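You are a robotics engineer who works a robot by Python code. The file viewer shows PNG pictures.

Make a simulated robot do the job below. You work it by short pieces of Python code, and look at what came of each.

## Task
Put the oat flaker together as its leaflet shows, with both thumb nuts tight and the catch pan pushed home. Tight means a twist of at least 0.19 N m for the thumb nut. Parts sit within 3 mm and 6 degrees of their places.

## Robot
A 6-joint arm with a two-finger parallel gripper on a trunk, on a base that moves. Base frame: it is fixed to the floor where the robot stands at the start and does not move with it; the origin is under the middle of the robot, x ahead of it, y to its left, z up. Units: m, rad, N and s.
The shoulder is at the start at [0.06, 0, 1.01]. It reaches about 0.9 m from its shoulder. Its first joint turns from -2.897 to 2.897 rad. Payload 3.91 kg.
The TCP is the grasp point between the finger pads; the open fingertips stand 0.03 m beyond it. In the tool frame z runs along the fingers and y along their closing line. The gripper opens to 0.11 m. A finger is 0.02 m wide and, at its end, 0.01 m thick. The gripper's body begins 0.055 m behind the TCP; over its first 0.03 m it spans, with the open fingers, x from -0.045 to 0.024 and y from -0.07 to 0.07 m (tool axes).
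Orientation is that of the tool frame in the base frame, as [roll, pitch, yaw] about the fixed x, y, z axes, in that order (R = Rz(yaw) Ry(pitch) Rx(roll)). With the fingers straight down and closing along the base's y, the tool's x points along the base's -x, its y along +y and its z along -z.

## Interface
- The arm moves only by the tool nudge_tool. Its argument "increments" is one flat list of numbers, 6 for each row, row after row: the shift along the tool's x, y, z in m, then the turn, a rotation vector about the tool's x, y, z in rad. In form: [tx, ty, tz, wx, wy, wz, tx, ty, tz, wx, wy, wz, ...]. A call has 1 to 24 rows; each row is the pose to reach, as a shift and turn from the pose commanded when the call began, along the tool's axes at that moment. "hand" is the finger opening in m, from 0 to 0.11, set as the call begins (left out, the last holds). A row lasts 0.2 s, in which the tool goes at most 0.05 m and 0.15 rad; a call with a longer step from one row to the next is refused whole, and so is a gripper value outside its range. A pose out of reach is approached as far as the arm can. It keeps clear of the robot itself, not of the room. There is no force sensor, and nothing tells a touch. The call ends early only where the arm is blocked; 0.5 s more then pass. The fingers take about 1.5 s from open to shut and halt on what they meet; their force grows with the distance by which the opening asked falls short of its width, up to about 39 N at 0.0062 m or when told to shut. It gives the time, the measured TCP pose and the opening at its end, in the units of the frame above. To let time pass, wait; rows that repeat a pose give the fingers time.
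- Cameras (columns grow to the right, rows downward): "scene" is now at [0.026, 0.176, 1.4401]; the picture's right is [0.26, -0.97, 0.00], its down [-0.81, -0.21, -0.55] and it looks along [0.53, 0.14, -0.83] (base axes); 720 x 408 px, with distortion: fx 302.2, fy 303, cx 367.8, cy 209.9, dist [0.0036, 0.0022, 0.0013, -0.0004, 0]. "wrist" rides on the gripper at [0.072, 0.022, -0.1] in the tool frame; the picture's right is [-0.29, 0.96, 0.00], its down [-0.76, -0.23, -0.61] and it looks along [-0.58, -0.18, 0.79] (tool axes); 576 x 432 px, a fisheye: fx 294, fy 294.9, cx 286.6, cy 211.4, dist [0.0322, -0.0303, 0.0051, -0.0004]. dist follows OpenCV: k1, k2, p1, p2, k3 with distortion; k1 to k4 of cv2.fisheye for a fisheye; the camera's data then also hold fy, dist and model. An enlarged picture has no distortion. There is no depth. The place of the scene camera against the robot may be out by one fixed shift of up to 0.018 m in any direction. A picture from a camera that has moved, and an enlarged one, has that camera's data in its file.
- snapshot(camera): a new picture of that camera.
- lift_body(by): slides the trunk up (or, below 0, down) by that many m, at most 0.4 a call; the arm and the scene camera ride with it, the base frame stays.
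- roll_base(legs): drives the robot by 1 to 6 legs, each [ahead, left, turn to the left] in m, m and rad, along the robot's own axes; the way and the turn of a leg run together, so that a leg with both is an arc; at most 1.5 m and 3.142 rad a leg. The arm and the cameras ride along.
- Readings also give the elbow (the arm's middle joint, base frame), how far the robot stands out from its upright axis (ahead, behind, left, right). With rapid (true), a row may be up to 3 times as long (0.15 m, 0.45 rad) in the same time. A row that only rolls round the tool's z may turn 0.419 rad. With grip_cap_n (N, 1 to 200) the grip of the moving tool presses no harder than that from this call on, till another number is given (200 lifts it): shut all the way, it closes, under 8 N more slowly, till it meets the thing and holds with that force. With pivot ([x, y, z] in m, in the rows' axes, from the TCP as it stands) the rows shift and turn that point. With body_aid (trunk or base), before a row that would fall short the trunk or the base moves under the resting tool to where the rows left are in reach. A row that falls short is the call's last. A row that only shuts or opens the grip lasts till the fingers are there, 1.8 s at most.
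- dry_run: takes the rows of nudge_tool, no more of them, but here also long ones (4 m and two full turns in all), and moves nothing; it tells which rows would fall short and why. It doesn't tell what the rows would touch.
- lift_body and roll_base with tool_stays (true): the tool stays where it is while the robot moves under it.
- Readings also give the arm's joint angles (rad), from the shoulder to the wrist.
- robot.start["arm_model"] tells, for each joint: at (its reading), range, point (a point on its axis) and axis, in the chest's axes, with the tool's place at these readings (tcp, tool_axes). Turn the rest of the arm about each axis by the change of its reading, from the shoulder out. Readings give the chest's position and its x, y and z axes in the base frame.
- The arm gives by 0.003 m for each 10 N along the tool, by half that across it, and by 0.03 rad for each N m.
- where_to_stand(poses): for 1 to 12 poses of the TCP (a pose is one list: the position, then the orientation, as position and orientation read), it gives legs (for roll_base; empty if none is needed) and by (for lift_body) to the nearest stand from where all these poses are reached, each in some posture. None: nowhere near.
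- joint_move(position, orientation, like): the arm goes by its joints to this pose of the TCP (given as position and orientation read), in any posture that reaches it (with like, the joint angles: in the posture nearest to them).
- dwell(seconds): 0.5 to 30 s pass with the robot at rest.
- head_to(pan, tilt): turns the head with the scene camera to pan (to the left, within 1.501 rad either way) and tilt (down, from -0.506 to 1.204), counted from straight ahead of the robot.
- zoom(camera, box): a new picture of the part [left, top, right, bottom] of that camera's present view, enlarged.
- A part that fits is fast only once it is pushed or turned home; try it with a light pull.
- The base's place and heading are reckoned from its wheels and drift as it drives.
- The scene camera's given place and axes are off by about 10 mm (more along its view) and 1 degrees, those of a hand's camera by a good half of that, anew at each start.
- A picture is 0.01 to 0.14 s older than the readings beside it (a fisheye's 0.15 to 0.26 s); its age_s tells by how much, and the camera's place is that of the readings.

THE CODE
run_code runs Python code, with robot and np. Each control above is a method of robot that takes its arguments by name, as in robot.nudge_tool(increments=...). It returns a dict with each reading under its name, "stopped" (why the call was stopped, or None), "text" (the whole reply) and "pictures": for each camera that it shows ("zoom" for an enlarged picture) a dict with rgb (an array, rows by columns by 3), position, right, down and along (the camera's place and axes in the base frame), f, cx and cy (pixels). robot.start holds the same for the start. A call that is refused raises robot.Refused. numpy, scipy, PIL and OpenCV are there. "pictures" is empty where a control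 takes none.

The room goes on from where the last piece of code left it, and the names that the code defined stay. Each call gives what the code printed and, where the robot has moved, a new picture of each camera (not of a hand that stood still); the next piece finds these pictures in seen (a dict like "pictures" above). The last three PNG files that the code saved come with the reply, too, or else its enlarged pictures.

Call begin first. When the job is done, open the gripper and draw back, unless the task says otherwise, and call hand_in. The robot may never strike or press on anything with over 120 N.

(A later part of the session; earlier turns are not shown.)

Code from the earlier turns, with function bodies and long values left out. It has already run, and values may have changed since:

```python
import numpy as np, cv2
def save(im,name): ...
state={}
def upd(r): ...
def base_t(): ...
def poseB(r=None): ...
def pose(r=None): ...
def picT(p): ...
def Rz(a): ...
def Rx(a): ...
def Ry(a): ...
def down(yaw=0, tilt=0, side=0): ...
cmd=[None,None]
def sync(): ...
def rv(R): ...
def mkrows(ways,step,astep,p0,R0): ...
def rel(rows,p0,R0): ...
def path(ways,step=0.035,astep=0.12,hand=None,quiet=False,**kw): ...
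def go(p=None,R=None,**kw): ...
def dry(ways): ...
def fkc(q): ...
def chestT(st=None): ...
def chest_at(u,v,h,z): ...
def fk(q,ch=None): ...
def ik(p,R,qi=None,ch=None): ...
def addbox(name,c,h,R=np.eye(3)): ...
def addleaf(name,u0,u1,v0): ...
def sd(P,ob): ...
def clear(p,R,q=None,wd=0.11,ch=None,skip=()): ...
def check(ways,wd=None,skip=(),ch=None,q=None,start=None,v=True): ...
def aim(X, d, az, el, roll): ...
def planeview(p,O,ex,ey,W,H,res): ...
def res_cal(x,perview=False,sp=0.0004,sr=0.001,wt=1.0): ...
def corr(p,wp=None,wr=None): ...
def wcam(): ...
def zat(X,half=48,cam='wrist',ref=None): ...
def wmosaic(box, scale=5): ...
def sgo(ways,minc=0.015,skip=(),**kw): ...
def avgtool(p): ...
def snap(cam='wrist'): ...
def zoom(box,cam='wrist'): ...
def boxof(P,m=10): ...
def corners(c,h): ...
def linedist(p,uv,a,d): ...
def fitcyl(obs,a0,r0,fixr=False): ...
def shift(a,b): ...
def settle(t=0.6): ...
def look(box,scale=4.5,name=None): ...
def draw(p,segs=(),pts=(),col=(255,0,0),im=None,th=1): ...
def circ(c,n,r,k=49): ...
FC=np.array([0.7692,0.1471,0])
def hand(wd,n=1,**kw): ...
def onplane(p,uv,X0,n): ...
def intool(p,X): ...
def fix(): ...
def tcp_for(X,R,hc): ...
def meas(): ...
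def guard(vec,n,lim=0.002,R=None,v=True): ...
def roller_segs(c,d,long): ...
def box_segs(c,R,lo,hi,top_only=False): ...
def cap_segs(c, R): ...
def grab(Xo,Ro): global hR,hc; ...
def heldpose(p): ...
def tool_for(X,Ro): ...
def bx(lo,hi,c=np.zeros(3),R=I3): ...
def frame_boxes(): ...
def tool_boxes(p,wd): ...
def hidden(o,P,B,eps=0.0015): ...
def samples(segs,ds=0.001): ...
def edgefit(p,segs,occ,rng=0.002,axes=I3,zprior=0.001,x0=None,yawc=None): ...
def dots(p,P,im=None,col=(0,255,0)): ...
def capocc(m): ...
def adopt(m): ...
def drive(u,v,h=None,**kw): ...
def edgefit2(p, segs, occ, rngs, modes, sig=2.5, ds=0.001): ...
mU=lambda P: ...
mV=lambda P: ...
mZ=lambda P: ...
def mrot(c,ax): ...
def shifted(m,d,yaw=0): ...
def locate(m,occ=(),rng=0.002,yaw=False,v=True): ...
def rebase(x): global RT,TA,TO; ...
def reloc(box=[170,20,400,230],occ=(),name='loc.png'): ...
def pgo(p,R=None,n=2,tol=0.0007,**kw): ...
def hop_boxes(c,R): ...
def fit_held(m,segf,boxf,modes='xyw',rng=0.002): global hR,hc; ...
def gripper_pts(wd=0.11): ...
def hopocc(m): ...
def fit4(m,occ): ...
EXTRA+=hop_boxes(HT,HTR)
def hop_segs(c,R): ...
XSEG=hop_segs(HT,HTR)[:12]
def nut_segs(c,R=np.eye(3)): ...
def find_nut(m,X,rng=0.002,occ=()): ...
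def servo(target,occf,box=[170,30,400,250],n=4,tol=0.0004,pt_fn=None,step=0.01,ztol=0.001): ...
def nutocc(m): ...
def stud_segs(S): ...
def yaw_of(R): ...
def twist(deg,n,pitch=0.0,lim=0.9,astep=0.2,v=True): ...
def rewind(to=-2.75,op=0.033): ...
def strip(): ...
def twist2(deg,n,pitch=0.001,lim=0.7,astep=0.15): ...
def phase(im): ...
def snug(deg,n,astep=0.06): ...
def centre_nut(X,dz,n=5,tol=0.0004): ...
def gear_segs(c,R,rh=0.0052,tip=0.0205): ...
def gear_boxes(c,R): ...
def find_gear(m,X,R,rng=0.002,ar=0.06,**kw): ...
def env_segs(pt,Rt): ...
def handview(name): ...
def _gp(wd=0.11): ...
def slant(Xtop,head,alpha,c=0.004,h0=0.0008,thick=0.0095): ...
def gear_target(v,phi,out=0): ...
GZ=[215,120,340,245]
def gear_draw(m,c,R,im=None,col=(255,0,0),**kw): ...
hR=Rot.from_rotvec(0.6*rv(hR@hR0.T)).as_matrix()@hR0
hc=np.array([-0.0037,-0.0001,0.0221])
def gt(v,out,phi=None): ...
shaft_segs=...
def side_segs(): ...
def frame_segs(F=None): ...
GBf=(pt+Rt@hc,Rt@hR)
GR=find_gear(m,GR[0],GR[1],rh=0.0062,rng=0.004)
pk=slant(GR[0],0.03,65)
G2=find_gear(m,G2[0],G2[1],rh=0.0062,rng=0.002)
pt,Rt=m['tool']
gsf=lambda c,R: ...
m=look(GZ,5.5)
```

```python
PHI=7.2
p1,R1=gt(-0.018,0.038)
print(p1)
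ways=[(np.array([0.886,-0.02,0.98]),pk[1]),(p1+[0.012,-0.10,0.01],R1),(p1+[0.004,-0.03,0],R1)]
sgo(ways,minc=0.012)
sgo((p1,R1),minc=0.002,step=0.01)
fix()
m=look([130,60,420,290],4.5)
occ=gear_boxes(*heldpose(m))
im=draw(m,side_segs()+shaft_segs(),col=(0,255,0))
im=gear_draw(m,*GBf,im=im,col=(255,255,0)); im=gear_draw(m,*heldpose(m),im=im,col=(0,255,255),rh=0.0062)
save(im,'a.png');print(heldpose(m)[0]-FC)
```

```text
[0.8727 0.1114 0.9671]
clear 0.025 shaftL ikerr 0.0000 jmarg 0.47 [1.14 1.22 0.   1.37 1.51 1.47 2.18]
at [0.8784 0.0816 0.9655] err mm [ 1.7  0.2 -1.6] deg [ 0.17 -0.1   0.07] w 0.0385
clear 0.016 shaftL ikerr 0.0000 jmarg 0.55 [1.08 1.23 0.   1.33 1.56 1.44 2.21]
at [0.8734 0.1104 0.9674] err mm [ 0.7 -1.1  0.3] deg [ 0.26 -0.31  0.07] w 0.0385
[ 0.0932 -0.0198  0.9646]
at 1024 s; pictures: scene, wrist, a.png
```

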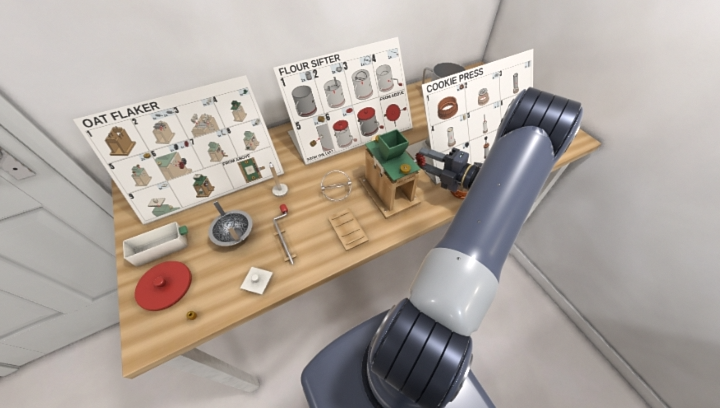

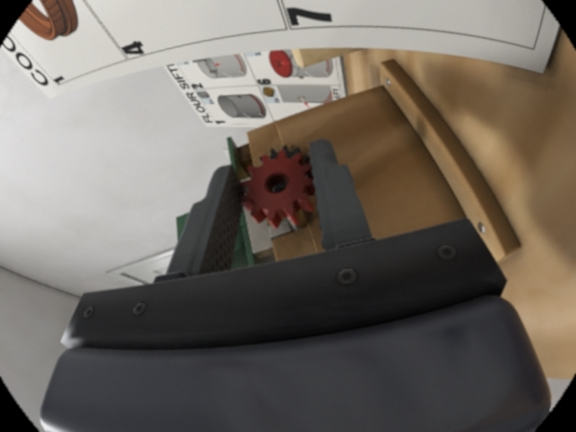

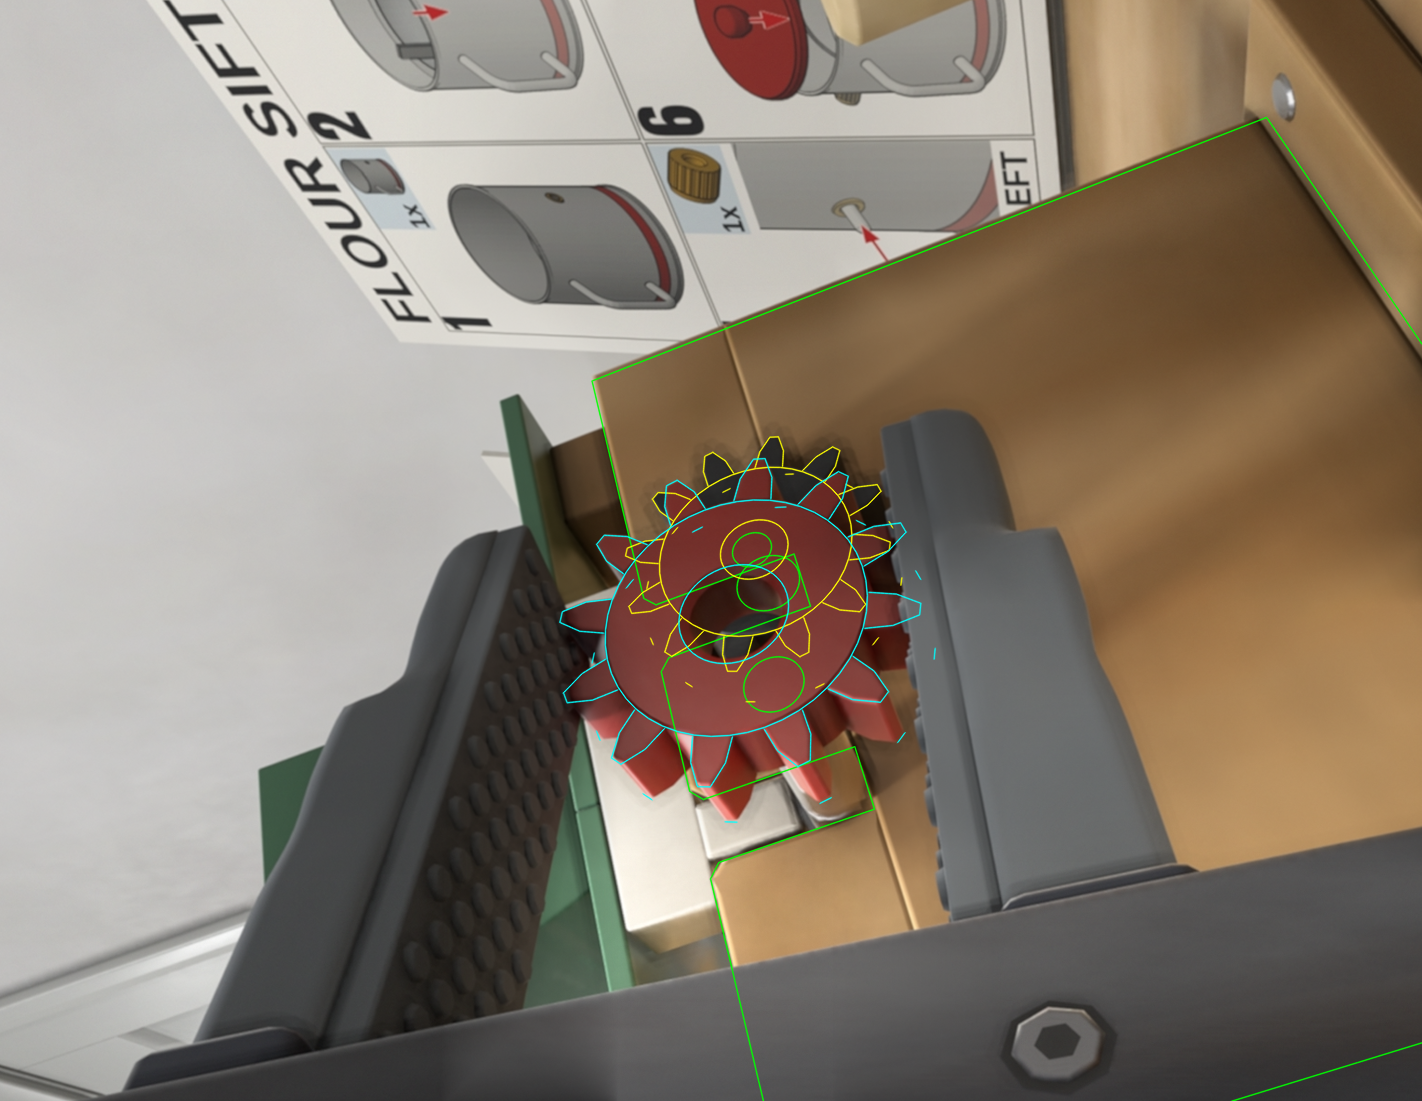

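```python
def sfit(m,occ,extra=(),v=True):
    x,s_,bg,P=edgefit2(m,side_segs()+gear_segs(*GBf)+list(extra),list(occ)+tool_boxes(m,state['gripper_width']),[(0.002,0.00033),(0.002,0.00033)],[mV,mZ])
    if v: print('side fit v,z',np.round(x*1000,2),'%.2f/%.2f n=%d'%(s_,bg,len(P)))
    return np.array([0,x[0],x[1]]),P
SBOX=[200,70,420,270]
def gerr():
    m=look(SBOX,4.5);c,R=heldpose(m);d,P=sfit(m,gear_boxes(c,R))
    e=c-d-(FC+[0,-0.018,0.9648]);print('gear u %.4f  err v,z mm'%e[0],np.round(e[1:]*1000,2),'rot',np.round(np.degrees(rv(R@gear_target(0,PHI)[1].T)),2));return m,e,P,d
m,e,P,d=gerr()
go(cmd[0]+[-0.0045,-e[1]*0.7,-e[2]*0.7],step=0.005)
m,e,P,d=gerr()
save(dots(m,P+d),'a.png')
```

```text
side fit v,z [ 0.82 -0.09] 1.45/0.85 n=572
gear u 0.0932  err v,z mm [-2.62 -0.11] rot [ 0.17 -0.3   0.01]
at [0.8678 0.1115 0.9678] err mm [-1.6  0.   0.8] deg [ 0.1  -0.01  0.06] w 0.0385
side fit v,z [ 1.4  -0.17] 1.45/0.85 n=567
gear u 0.0881  err v,z mm [-0.7   0.16] rot [ 0.23 -0.3   0.03]
at 1026 s; pictures: scene, wrist, a.png
```

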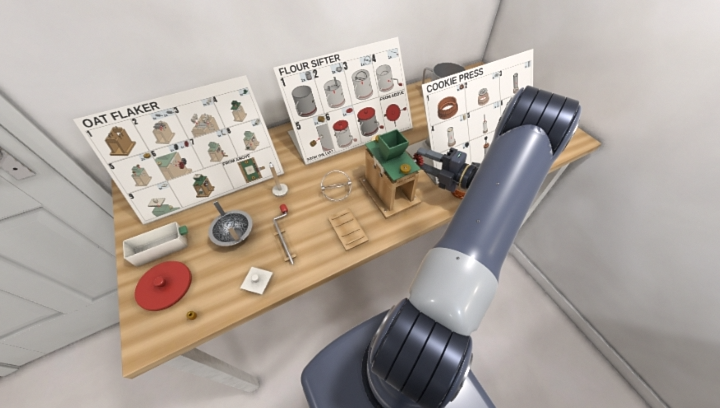

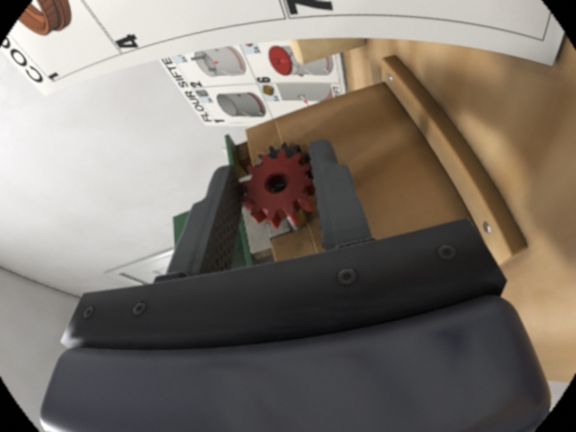

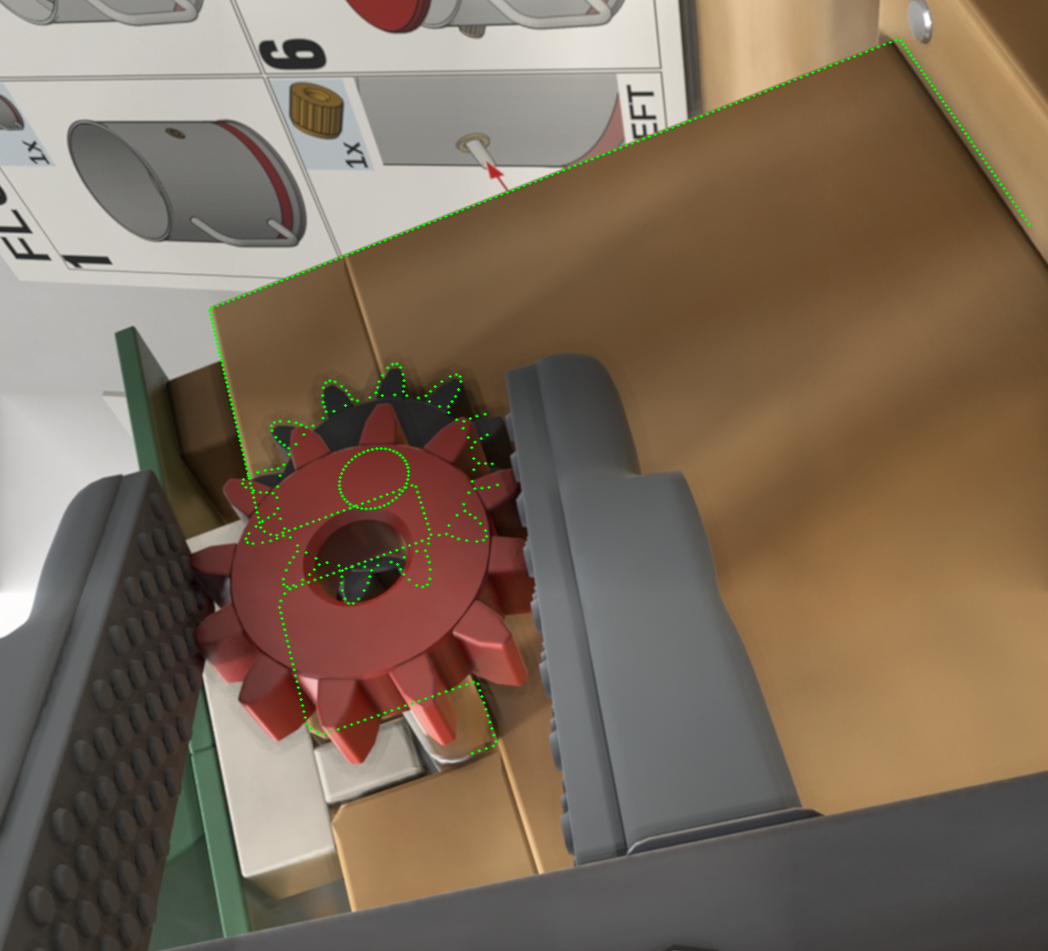

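```python
def gear_occ(c,R,r=0.021): 
    cc=c-0.00475*R[:,2]
    return [(cc,np.array([r*np.cos(np.radians(15)),r*np.sin(np.radians(15))+0.0005,0.0055]),R@Rz(a)) for a in range(0,180,30)]
def sfit(m,occ,extra=(),v=True,useu=True):
    segs=frame_segs()+XSEG[:4]+gear_segs(*GBf)+list(extra)
    md=[mU,mV,mZ] if useu else [mV,mZ]
    x,s_,bg,P=edgefit2(m,segs,list(occ)+frame_boxes()+EXTRA+gear_occ(GBf[0]-[0.0012,0,0],GBf[1],0.0195)+tool_boxes(m,state['gripper_width']),[(0.002,0.0004)]*len(md),md)
    if not useu: x=np.r_[0,x]
    if v: print('side fit',np.round(x*1000,2),'%.2f/%.2f n=%d'%(s_,bg,len(P)))
    return x,P
SBOX=[190,50,520,285]
def gerr(useu=True):
    m=look(SBOX,4);c,R=heldpose(m);d,P=sfit(m,gear_occ(c,R),useu=useu)
    e=c-d-(FC+[0,-0.018,0.9648]);print('gear u %.4f  err v,z mm'%e[0],np.round(e[1:]*1000,2),'rot',np.round(np.degrees(rv(R@gear_target(0,PHI)[1].T)),2));return m,e,P,d
m,e,P,d=gerr()
save(dots(m,P+d),'a.png')
_=sfit(m,gear_occ(*heldpose(m)),useu=False)
```

```text
side fit [-1.47  3.07 -0.41] 2.11/0.93 n=549
gear u 0.0895  err v,z mm [-2.36  0.35] rot [ 0.23 -0.29  0.03]
side fit [ 0.    1.62 -0.82] 2.03/1.06 n=549
at 1027 s; pictures: scene, wrist, a.png
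```

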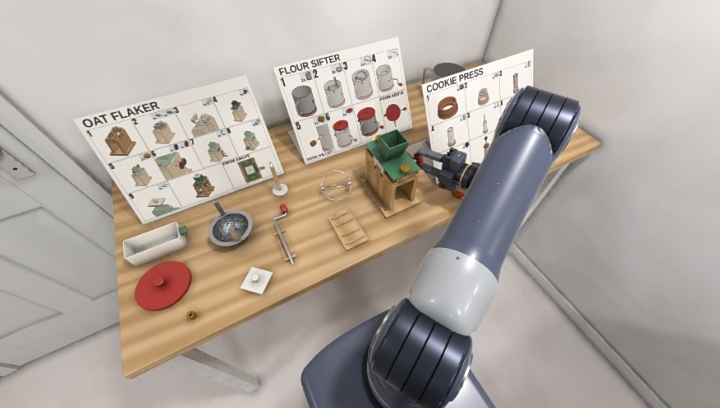

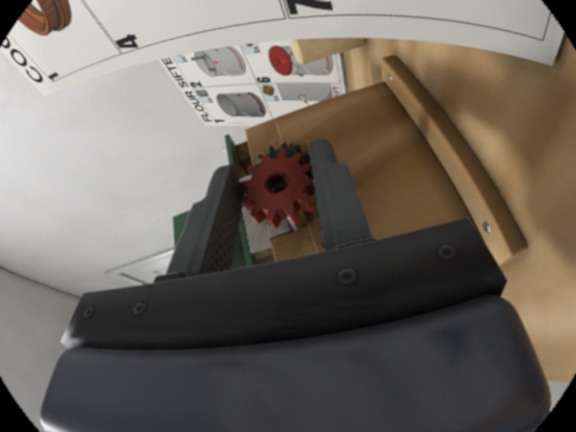

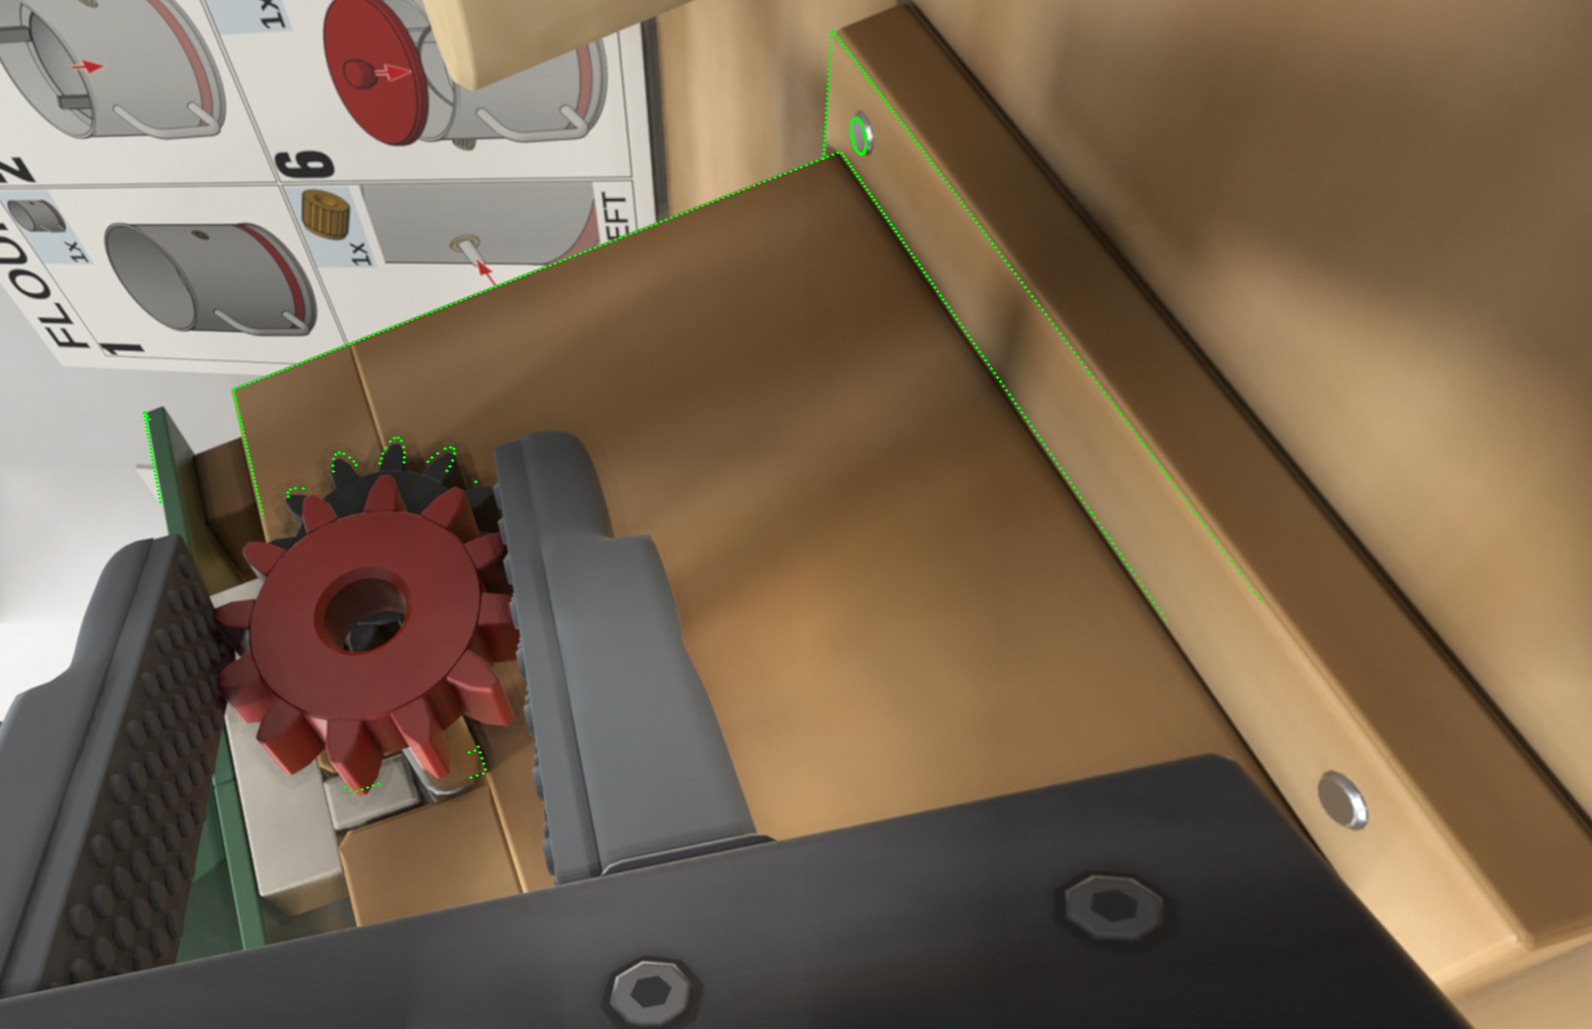

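```python
go(cmd[0]+[0,0.0009,-0.0002],step=0.004)
print(heldpose(snap('wrist'))[0]-FC)
ok=guard([-0.015,0,0],8,lim=0.0016)
m=look([200,100,370,270],5);c,R=heldpose(m);print(c-FC)
im=draw(m,shaft_segs()[1:2],col=(0,255,0));im=gear_draw(m,c,R,im=im,col=(0,255,255),rh=0.0062);save(im,'a.png')
```

```text
at [0.8696 0.1135 0.9671] err mm [0.2 1.1 0.3] deg [ 0.1  -0.01  0.06] w 0.0385
[ 0.089  -0.0165  0.9647]
1 [0.8664 0.1136 0.9657] err [-1.   1.3 -1. ] [ 0.05 -0.01  0.05] 0.0385
2 [0.8657 0.1129 0.9654] err [ 0.2  0.5 -1.4] [ 0.09 -0.    0.05] 0.0385
3 [0.8645 0.1129 0.9665] err [ 0.8  0.5 -0.3] [-0.01  0.01 -0.04] 0.0385
4 [0.8635 0.1123 0.9664] err [ 1.7 -0.1 -0.4] [ 0.06  0.02 -0.04] 0.0385
contact
[ 0.0828 -0.0172  0.9641]
at 1032 s; pictures: scene, wrist, a.png
```

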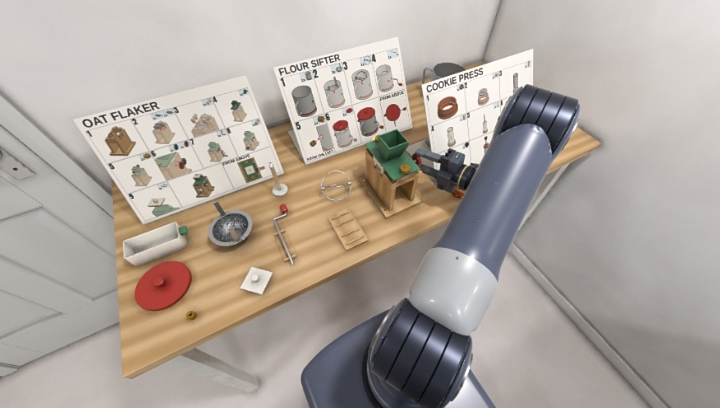

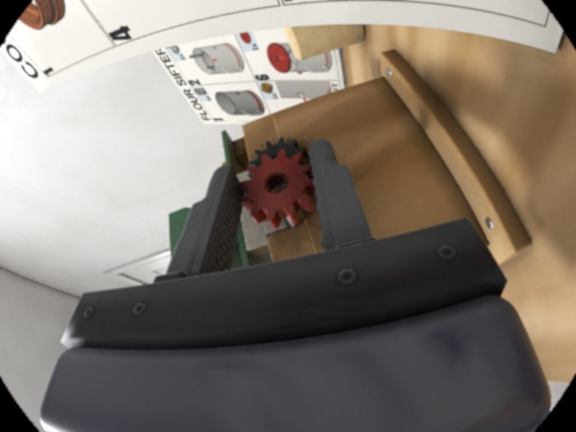

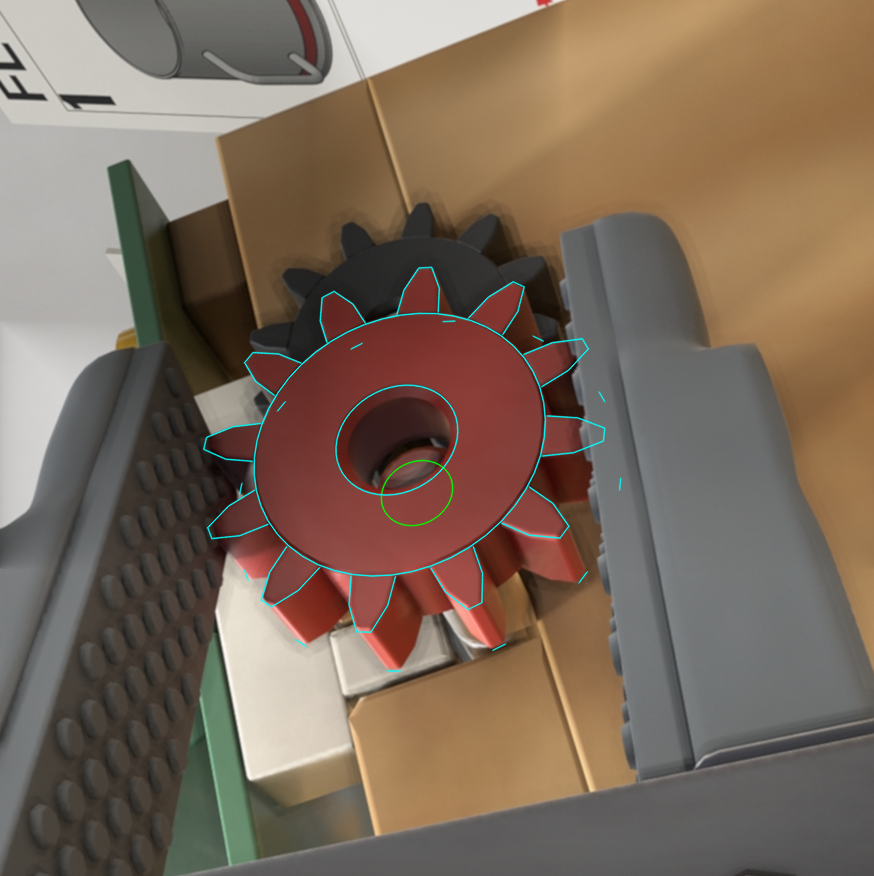

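```python
def borepic(name='a.png',du=0,d=np.zeros(3)):
    settle();z=zoom([245,160,305,220]);c,R=heldpose(z);n=R[:,2]
    k=2.5
    z2=dict(z);z2['rgb']=cv2.resize(z['rgb'],None,fx=k,fy=k,interpolation=cv2.INTER_CUBIC);z2['f']=z['f']*k;z2['cx']=(z['cx']+0.5)*k-0.5;z2['cy']=(z['cy']+0.5)*k-0.5
    if 'fy' in z2: z2['fy']=z['fy']*k
    z2['rgb']=np.clip(255*(z2['rgb']/255.)**0.65,0,255).astype(np.uint8)
    im=draw(z2,[circ(c-0.0012*n,n,0.005),circ(c-0.0083*n,n,0.005)],col=(0,255,255))
    im=draw(z2,[circ(FC+d+[0.0738+du,-0.018,0.9648],[1,0,0],0.0038),circ(FC+d+[0.0728+du,-0.018,0.9648],[1,0,0],0.0047)],col=(0,255,0),im=im)
    H=im.shape[0];sl=(slice(H//5,H*4//5),)*2
    save(np.hstack([z2['rgb'][sl],im[sl]]),name);print(c-FC);return z2
z2=borepic()
```

```text
[ 0.0828 -0.0173  0.9641]
at 1033 s; pictures: scene, wrist, a.png
```

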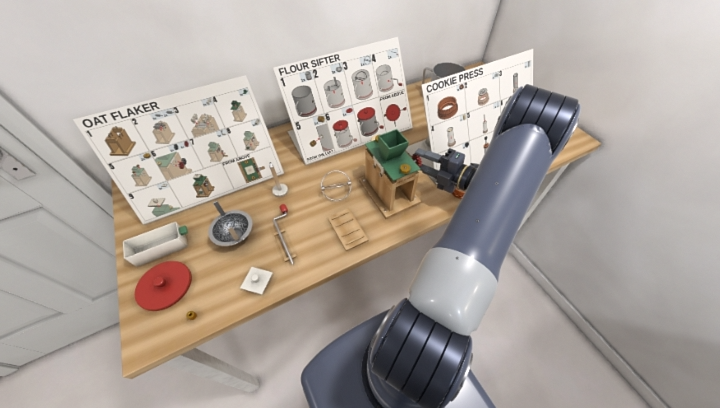

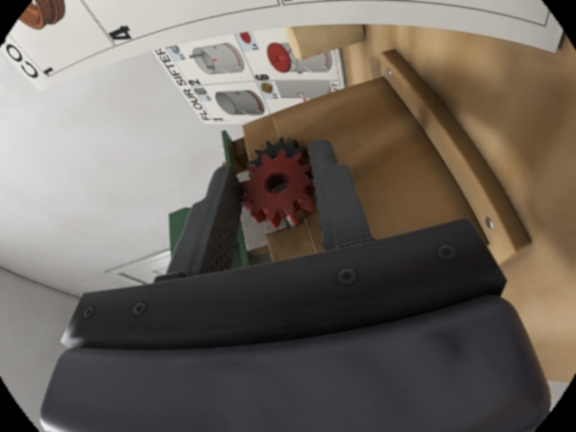

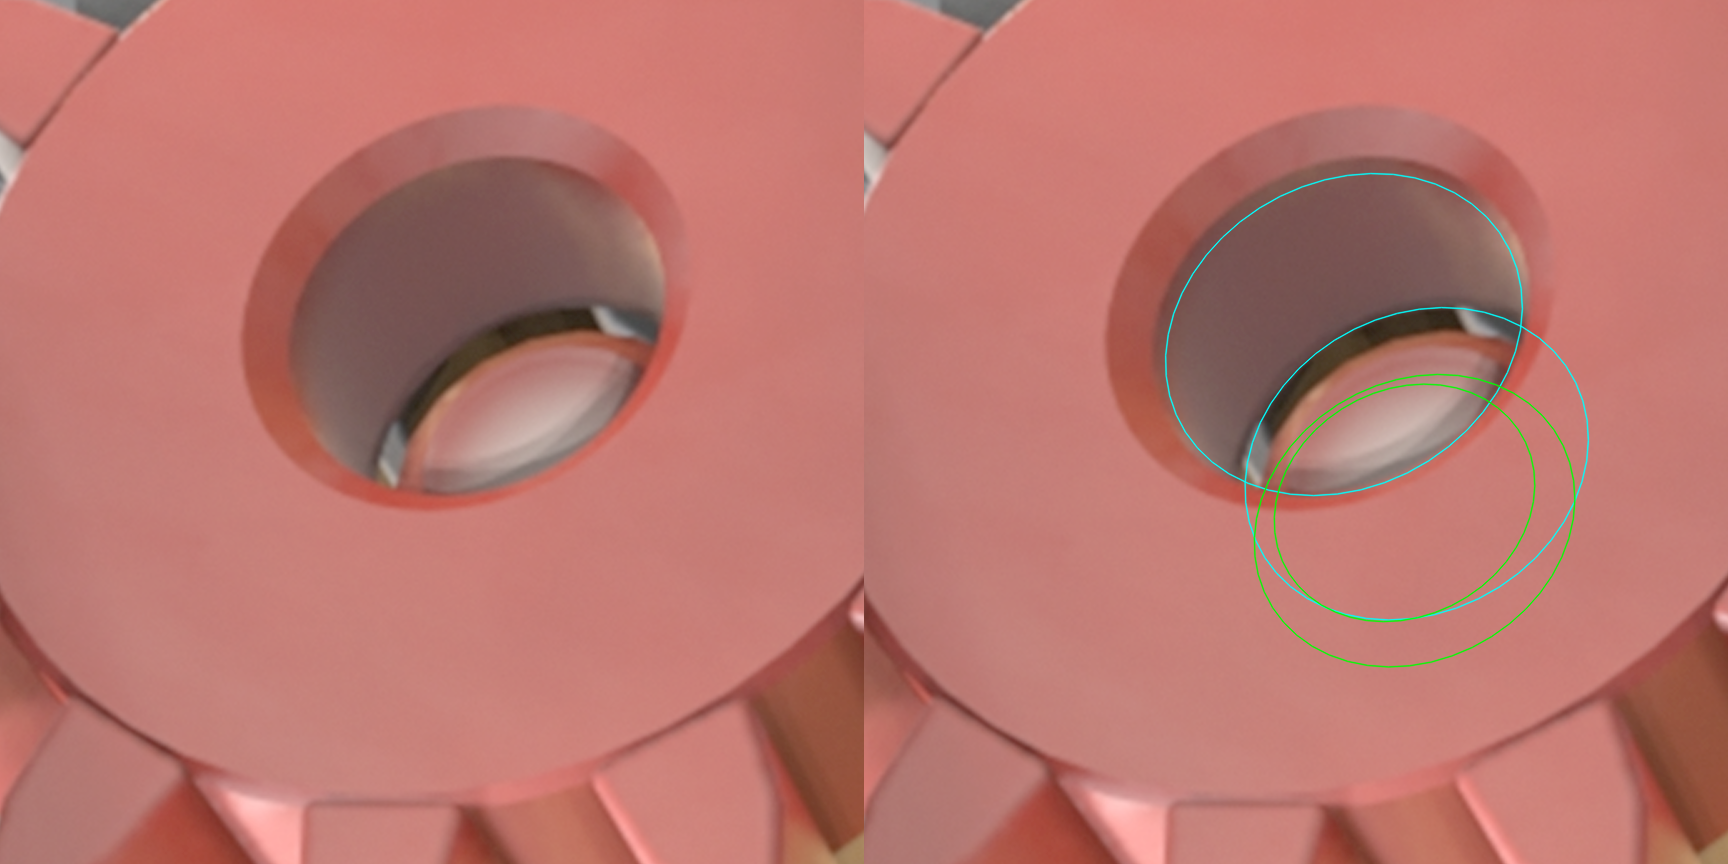

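```python
ok=guard([-0.008,0,0],5,lim=0.003)
z2=borepic()
```

```text
1 [0.8609 0.1117 0.9666] err [ 0.6 -0.7 -0.2] [0.02 0.02 0.11] 0.0385
2 [0.8588 0.1123 0.9659] err [ 0.2 -0.1 -0.9] [0.11 0.09 0.2 ] 0.0385
3 [0.8576 0.1125 0.9666] err [ 0.6  0.2 -0.2] [0.13 0.08 0.17] 0.0385
4 [0.8554 0.1112 0.9665] err [-0.1 -1.1 -0.3] [0.13 0.09 0.21] 0.0385
5 [0.8532 0.1113 0.9669] err [-0.6 -1.1  0.1] [0.13 0.06 0.19] 0.0385
[ 0.0723 -0.0182  0.9647]
at 1039 s; pictures: scene, wrist, a.png
```

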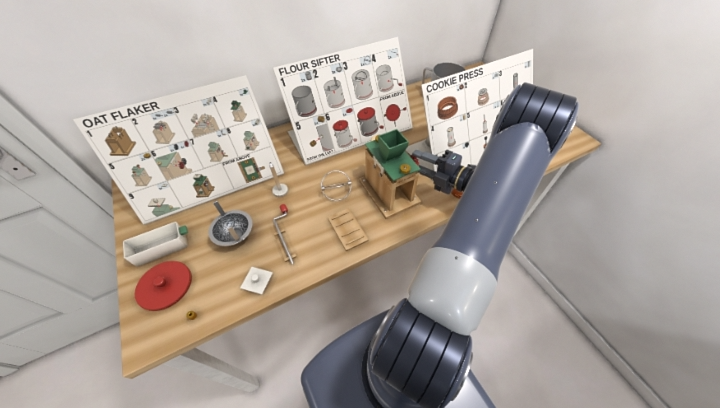

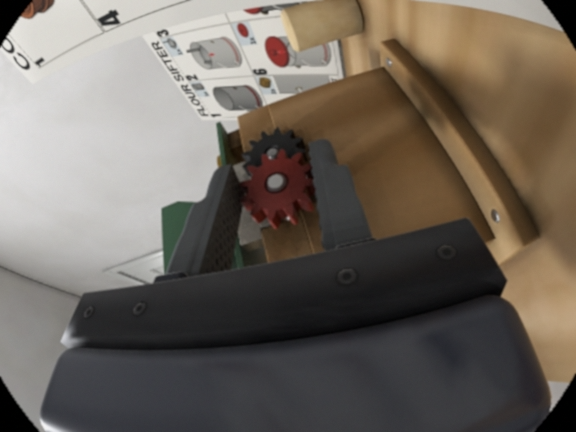

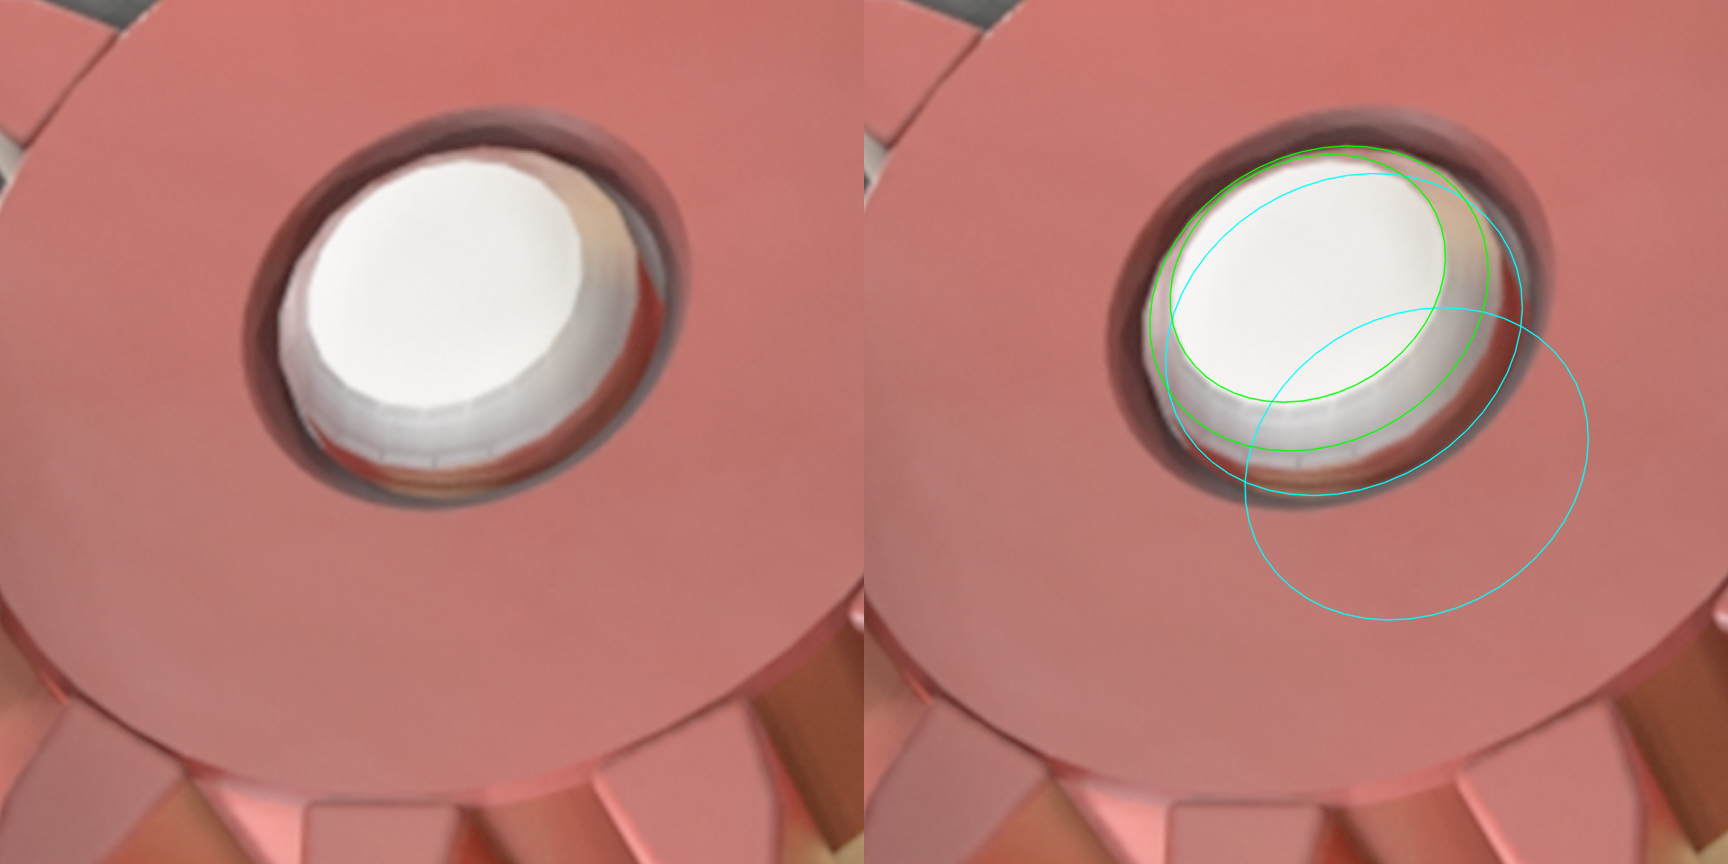

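```python
go(cmd[0]+[0,-0.0006,0],quiet=True)
ok=guard([-0.0075,0,0],4,lim=0.003)
m=look([200,90,370,260],5.5);c,R=heldpose(m);print(c-FC)
x,s_,bg,P=edgefit2(m,gear_segs(*GBf),gear_occ(c,R)+tool_boxes(m,0.0385),[(0.002,0.0004),(0.002,0.0004),(0.1,0.02)],[mV,mZ,mrot(GBf[0],[1.,0,0])],ds=0.0005)
print('black',x[:2]*1000,np.degrees(x[2]),s_,bg)
for nm,Rg in(('black',Rx(np.degrees(x[2]))@GBf[1]),('red',R)): print(nm,np.degrees(np.arctan2(Rg[2,0],Rg[1,0]))%30)
im=gear_draw(m,GBf[0]+[0,x[0],x[1]],Rx(np.degrees(x[2]))@GBf[1],col=(255,255,0));im=gear_draw(m,c,R,im=im,col=(0,255,255),rh=0.0062);save(im,'a.png')
```

```text
1 [0.8499 0.1116 0.967 ] err [-2.1 -0.1  0.2] [0.11 0.13 0.19] 0.0385
2 [0.8497 0.1122 0.9669] err [-0.4  0.4  0.1] [0.13 0.07 0.18] 0.0385
3 [0.8483 0.1114 0.9664] err [ 0.1 -0.3 -0.4] [0.13 0.08 0.15] 0.0385
4 [0.8459 0.1112 0.9671] err [-0.4 -0.5  0.3] [0.13 0.08 0.17] 0.0385
[ 0.0652 -0.0182  0.9649]
black [0.0729 0.5496] 0.12165124895515425 1.775917170064341 0.7984109646006012
black 7.310178355019289
red 8.093486912600866
at 1044 s; pictures: scene, wrist, a.png
```

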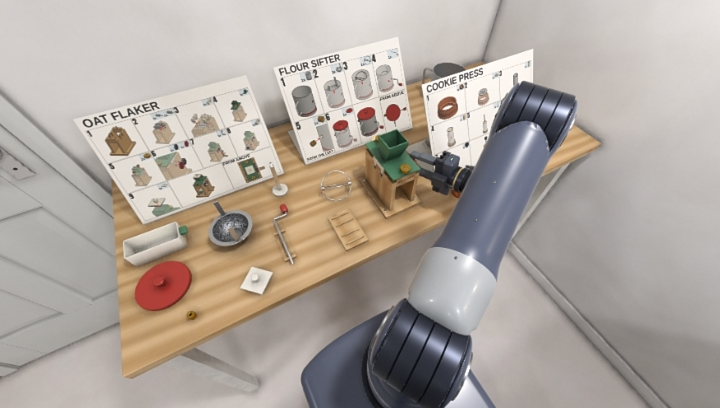

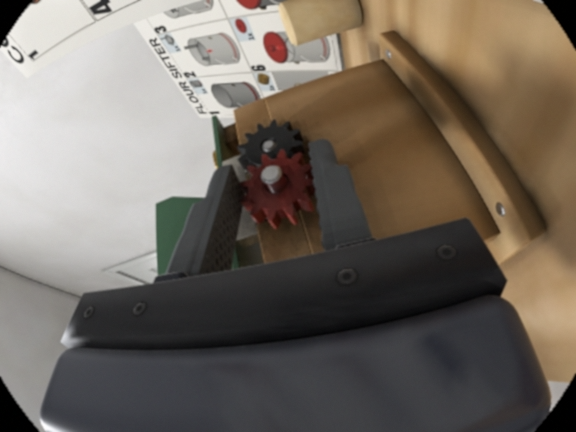

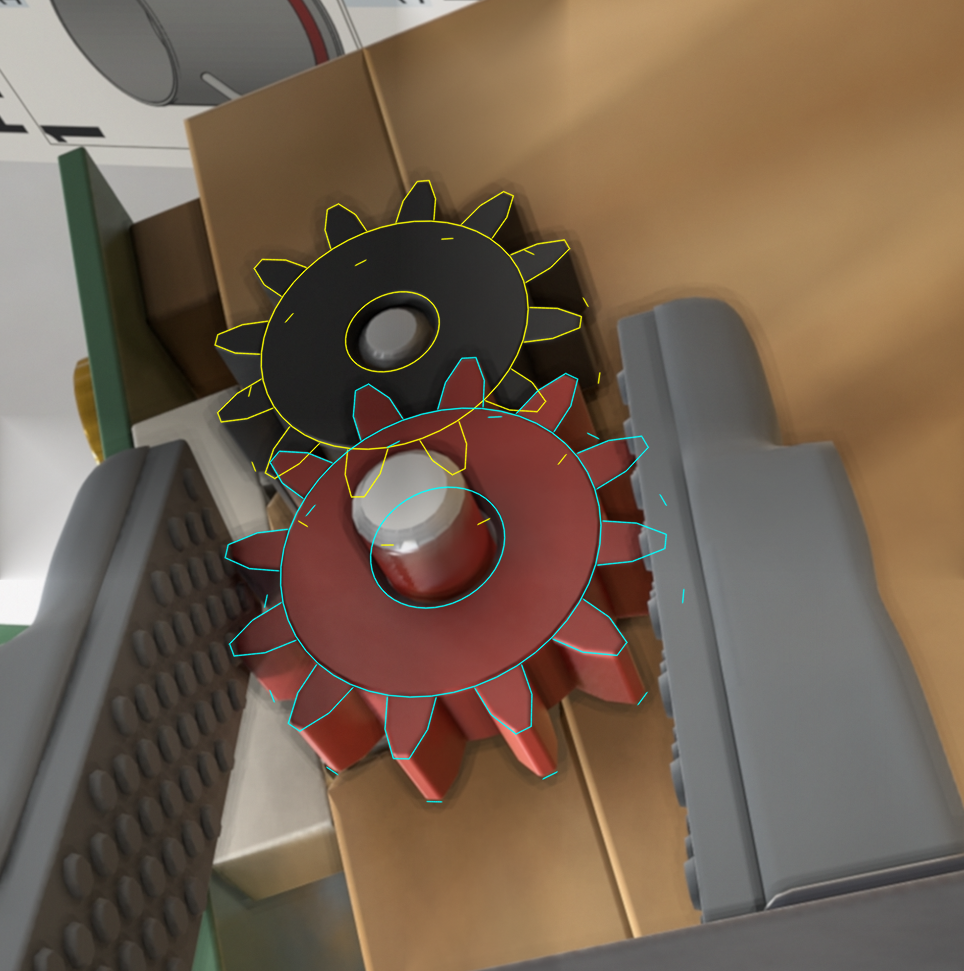

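```python
ok=guard([-0.012,0,0],8,lim=0.003)
m=look([200,90,370,260],5.5);c,R=heldpose(m);print(c-FC)
im=gear_draw(m,*GBf,col=(255,255,0));im=gear_draw(m,c,R,im=im,col=(0,255,255),rh=0.0062);save(im,'a.png')
```

```text
1 [0.8446 0.111  0.9672] err [-0.2 -0.8  0.4] [0.11 0.08 0.17] 0.0385
2 [0.8429 0.1113 0.9671] err [-0.4 -0.5  0.3] [-0.05  0.    0.14] 0.0385
3 [0.8415 0.1119 0.9669] err [-0.3  0.2  0.1] [-0.08  0.01  0.18] 0.0385
4 [0.8407 0.1118 0.9668] err [0.3 0.  0. ] [ 0.04 -0.    0.11] 0.0385
5 [0.8384 0.112  0.9674] err [-0.4  0.2  0.6] [0.01 0.03 0.14] 0.0385
6 [0.838  0.1119 0.9671] err [0.6 0.1 0.3] [0.09 0.04 0.02] 0.0385
7 [0.8346 0.1112 0.967 ] err [-1.2 -0.6  0.2] [-0.01  0.13  0.12] 0.0385
8 [0.8344 0.1107 0.9666] err [ 0.1 -1.1 -0.2] [ 0.12  0.09 -0.07] 0.0385
[ 0.0538 -0.0188  0.9643]
at 1052 s; pictures: scene, wrist, a.png
```

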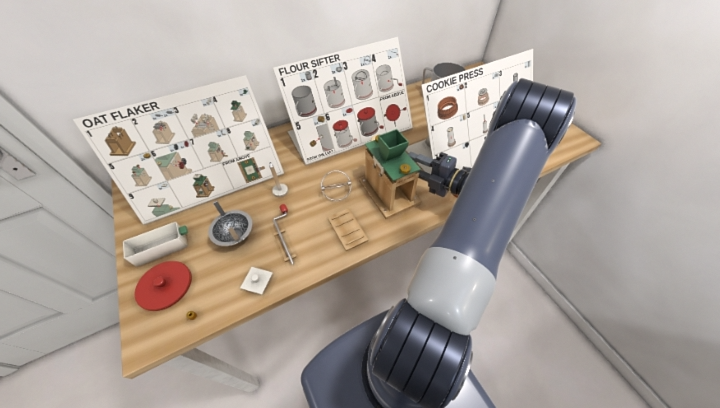

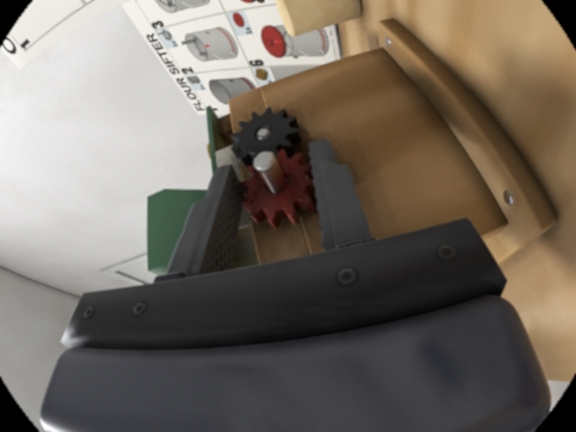

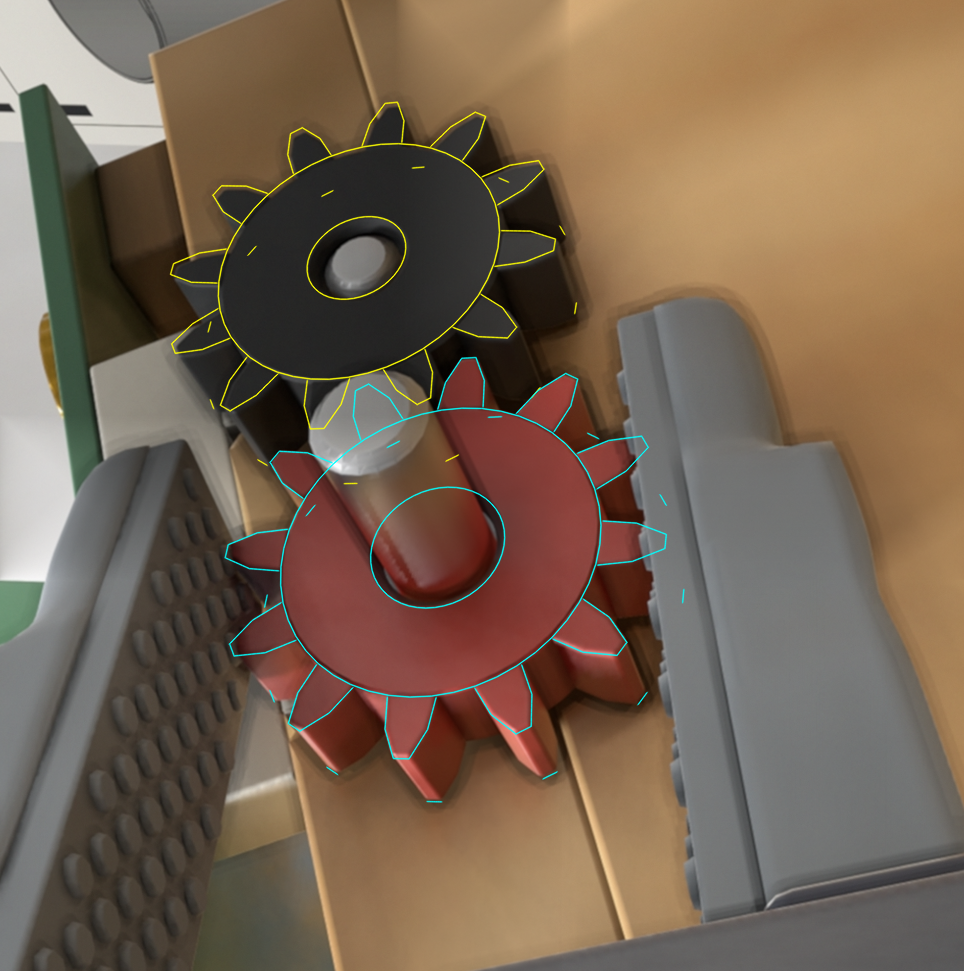

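```python
def shaft_out(name=None):
    m=look([225,115,335,230],5.5);c,R=heldpose(m)
    x,s_,bg,P=edgefit2(m,gsf(c,R),tool_boxes(m,state['gripper_width'])+[(c+R[:,2]*0.01,np.array([0.005,0.005,0.011]),R)],[(0.002,0.0004),(0.002,0.0004)],[mU,mZ],ds=0.0005)
    c2=c+[x[0],0,x[1]]
    n=np.array([1.,0,0]);e=c2+n*0.02
    y,s2,b2,P2=edgefit2(m,[circ(e,n,0.0037)],[],[(0.004,0.0002),(0.001,0.00025)],[mU,mZ],ds=0.0003,sig=2)
    print('gear u %.4f slip %.2f  shaft out %.2f mm (%.2f/%.2f)'%(c2[0]-FC[0],x[0]*1000,20+y[0]*1000,s2,b2))
    if name: save(draw(m,[circ(e+[y[0],0,y[1]],n,0.0037)]+gsf(c2,R),col=(0,255,0)),name)
shaft_out()
for i in range(7):
    ok=guard([-0.001,0,0],1,lim=0.0033); shaft_out('a.png')
    if not ok: break
```

```text
gear u 0.0538 slip 0.05  shaft out 20.07 mm (2.12/0.85)
1 [0.8344 0.1106 0.9665] err [ 1.1 -1.2 -0.2] [ 0.1   0.13 -0.04] 0.0385
gear u 0.0538 slip 0.05  shaft out 20.08 mm (2.04/0.82)
1 [0.8343 0.1106 0.9666] err [ 2.  -1.2 -0.2] [ 0.1   0.13 -0.12] 0.0385
gear u 0.0540 slip 0.05  shaft out 20.11 mm (2.00/0.84)
1 [0.8345 0.1103 0.9653] err [ 3.2 -1.4 -1.5] [ 0.12  0.04 -0.22] 0.0385
gear u 0.0540 slip 0.07  shaft out 20.06 mm (2.05/0.84)
1 [0.8344 0.1107 0.9667] err [ 4.1 -1.1 -0.1] [-0.02 -0.14 -0.2 ] 0.0385
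contact
gear u 0.0539 slip 0.06  shaft out 20.08 mm (2.14/0.86)
at 1059 s; pictures: scene, wrist, a.png
```

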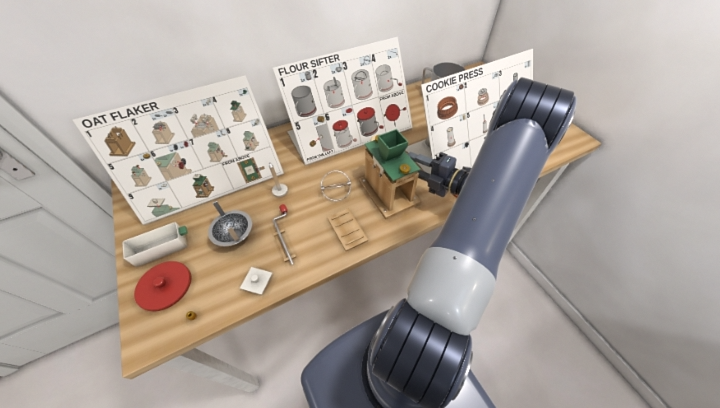

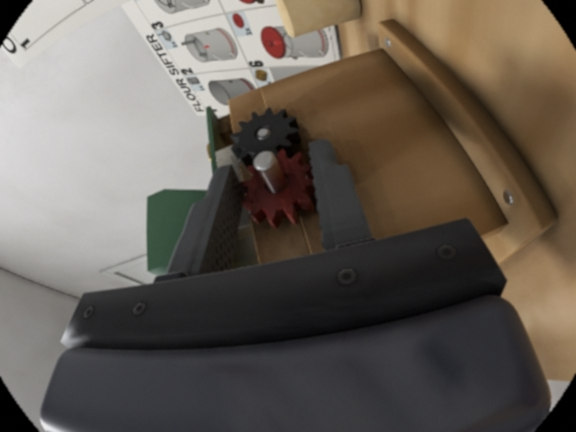

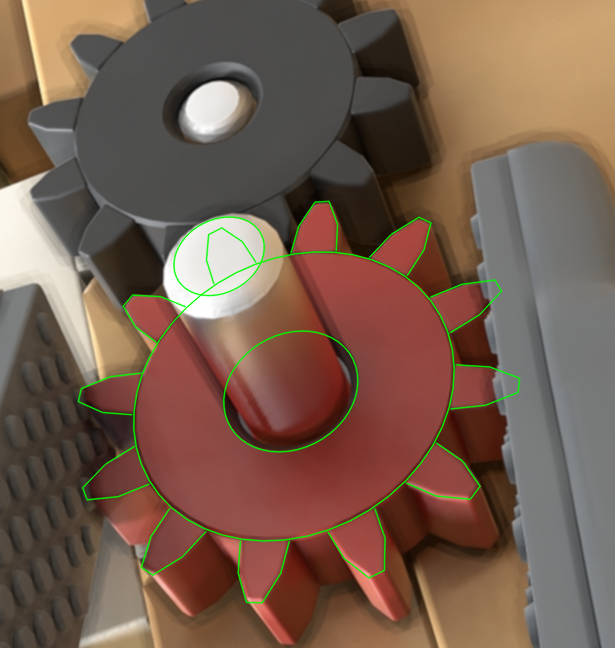

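```python
go(cmd[0]+[0.004,0,0],step=0.003); shaft_out()
for i in range(5):
    ok=guard([0.001,0,0],1,lim=0.0014); shaft_out('a.png')
    if not ok: break
```

```text
at [0.8338 0.1104 0.9665] err mm [-0.5 -1.4 -0.3] deg [ 0.14 -0.12 -0.11] w 0.0385
gear u 0.0537 slip 0.03  shaft out 20.07 mm (2.12/0.84)
1 [0.8343 0.1104 0.9663] err [-1.  -1.4 -0.5] [ 0.18 -0.06 -0.05] 0.0385
gear u 0.0540 slip 0.03  shaft out 20.06 mm (2.12/0.83)
1 [0.8346 0.1107 0.9663] err [-1.7 -1.  -0.5] [ 0.15 -0.04 -0.04] 0.0385
contact
gear u 0.0539 slip 0.03  shaft out 20.08 mm (2.12/0.84)
at 1063 s; pictures: scene, wrist, a.png
```

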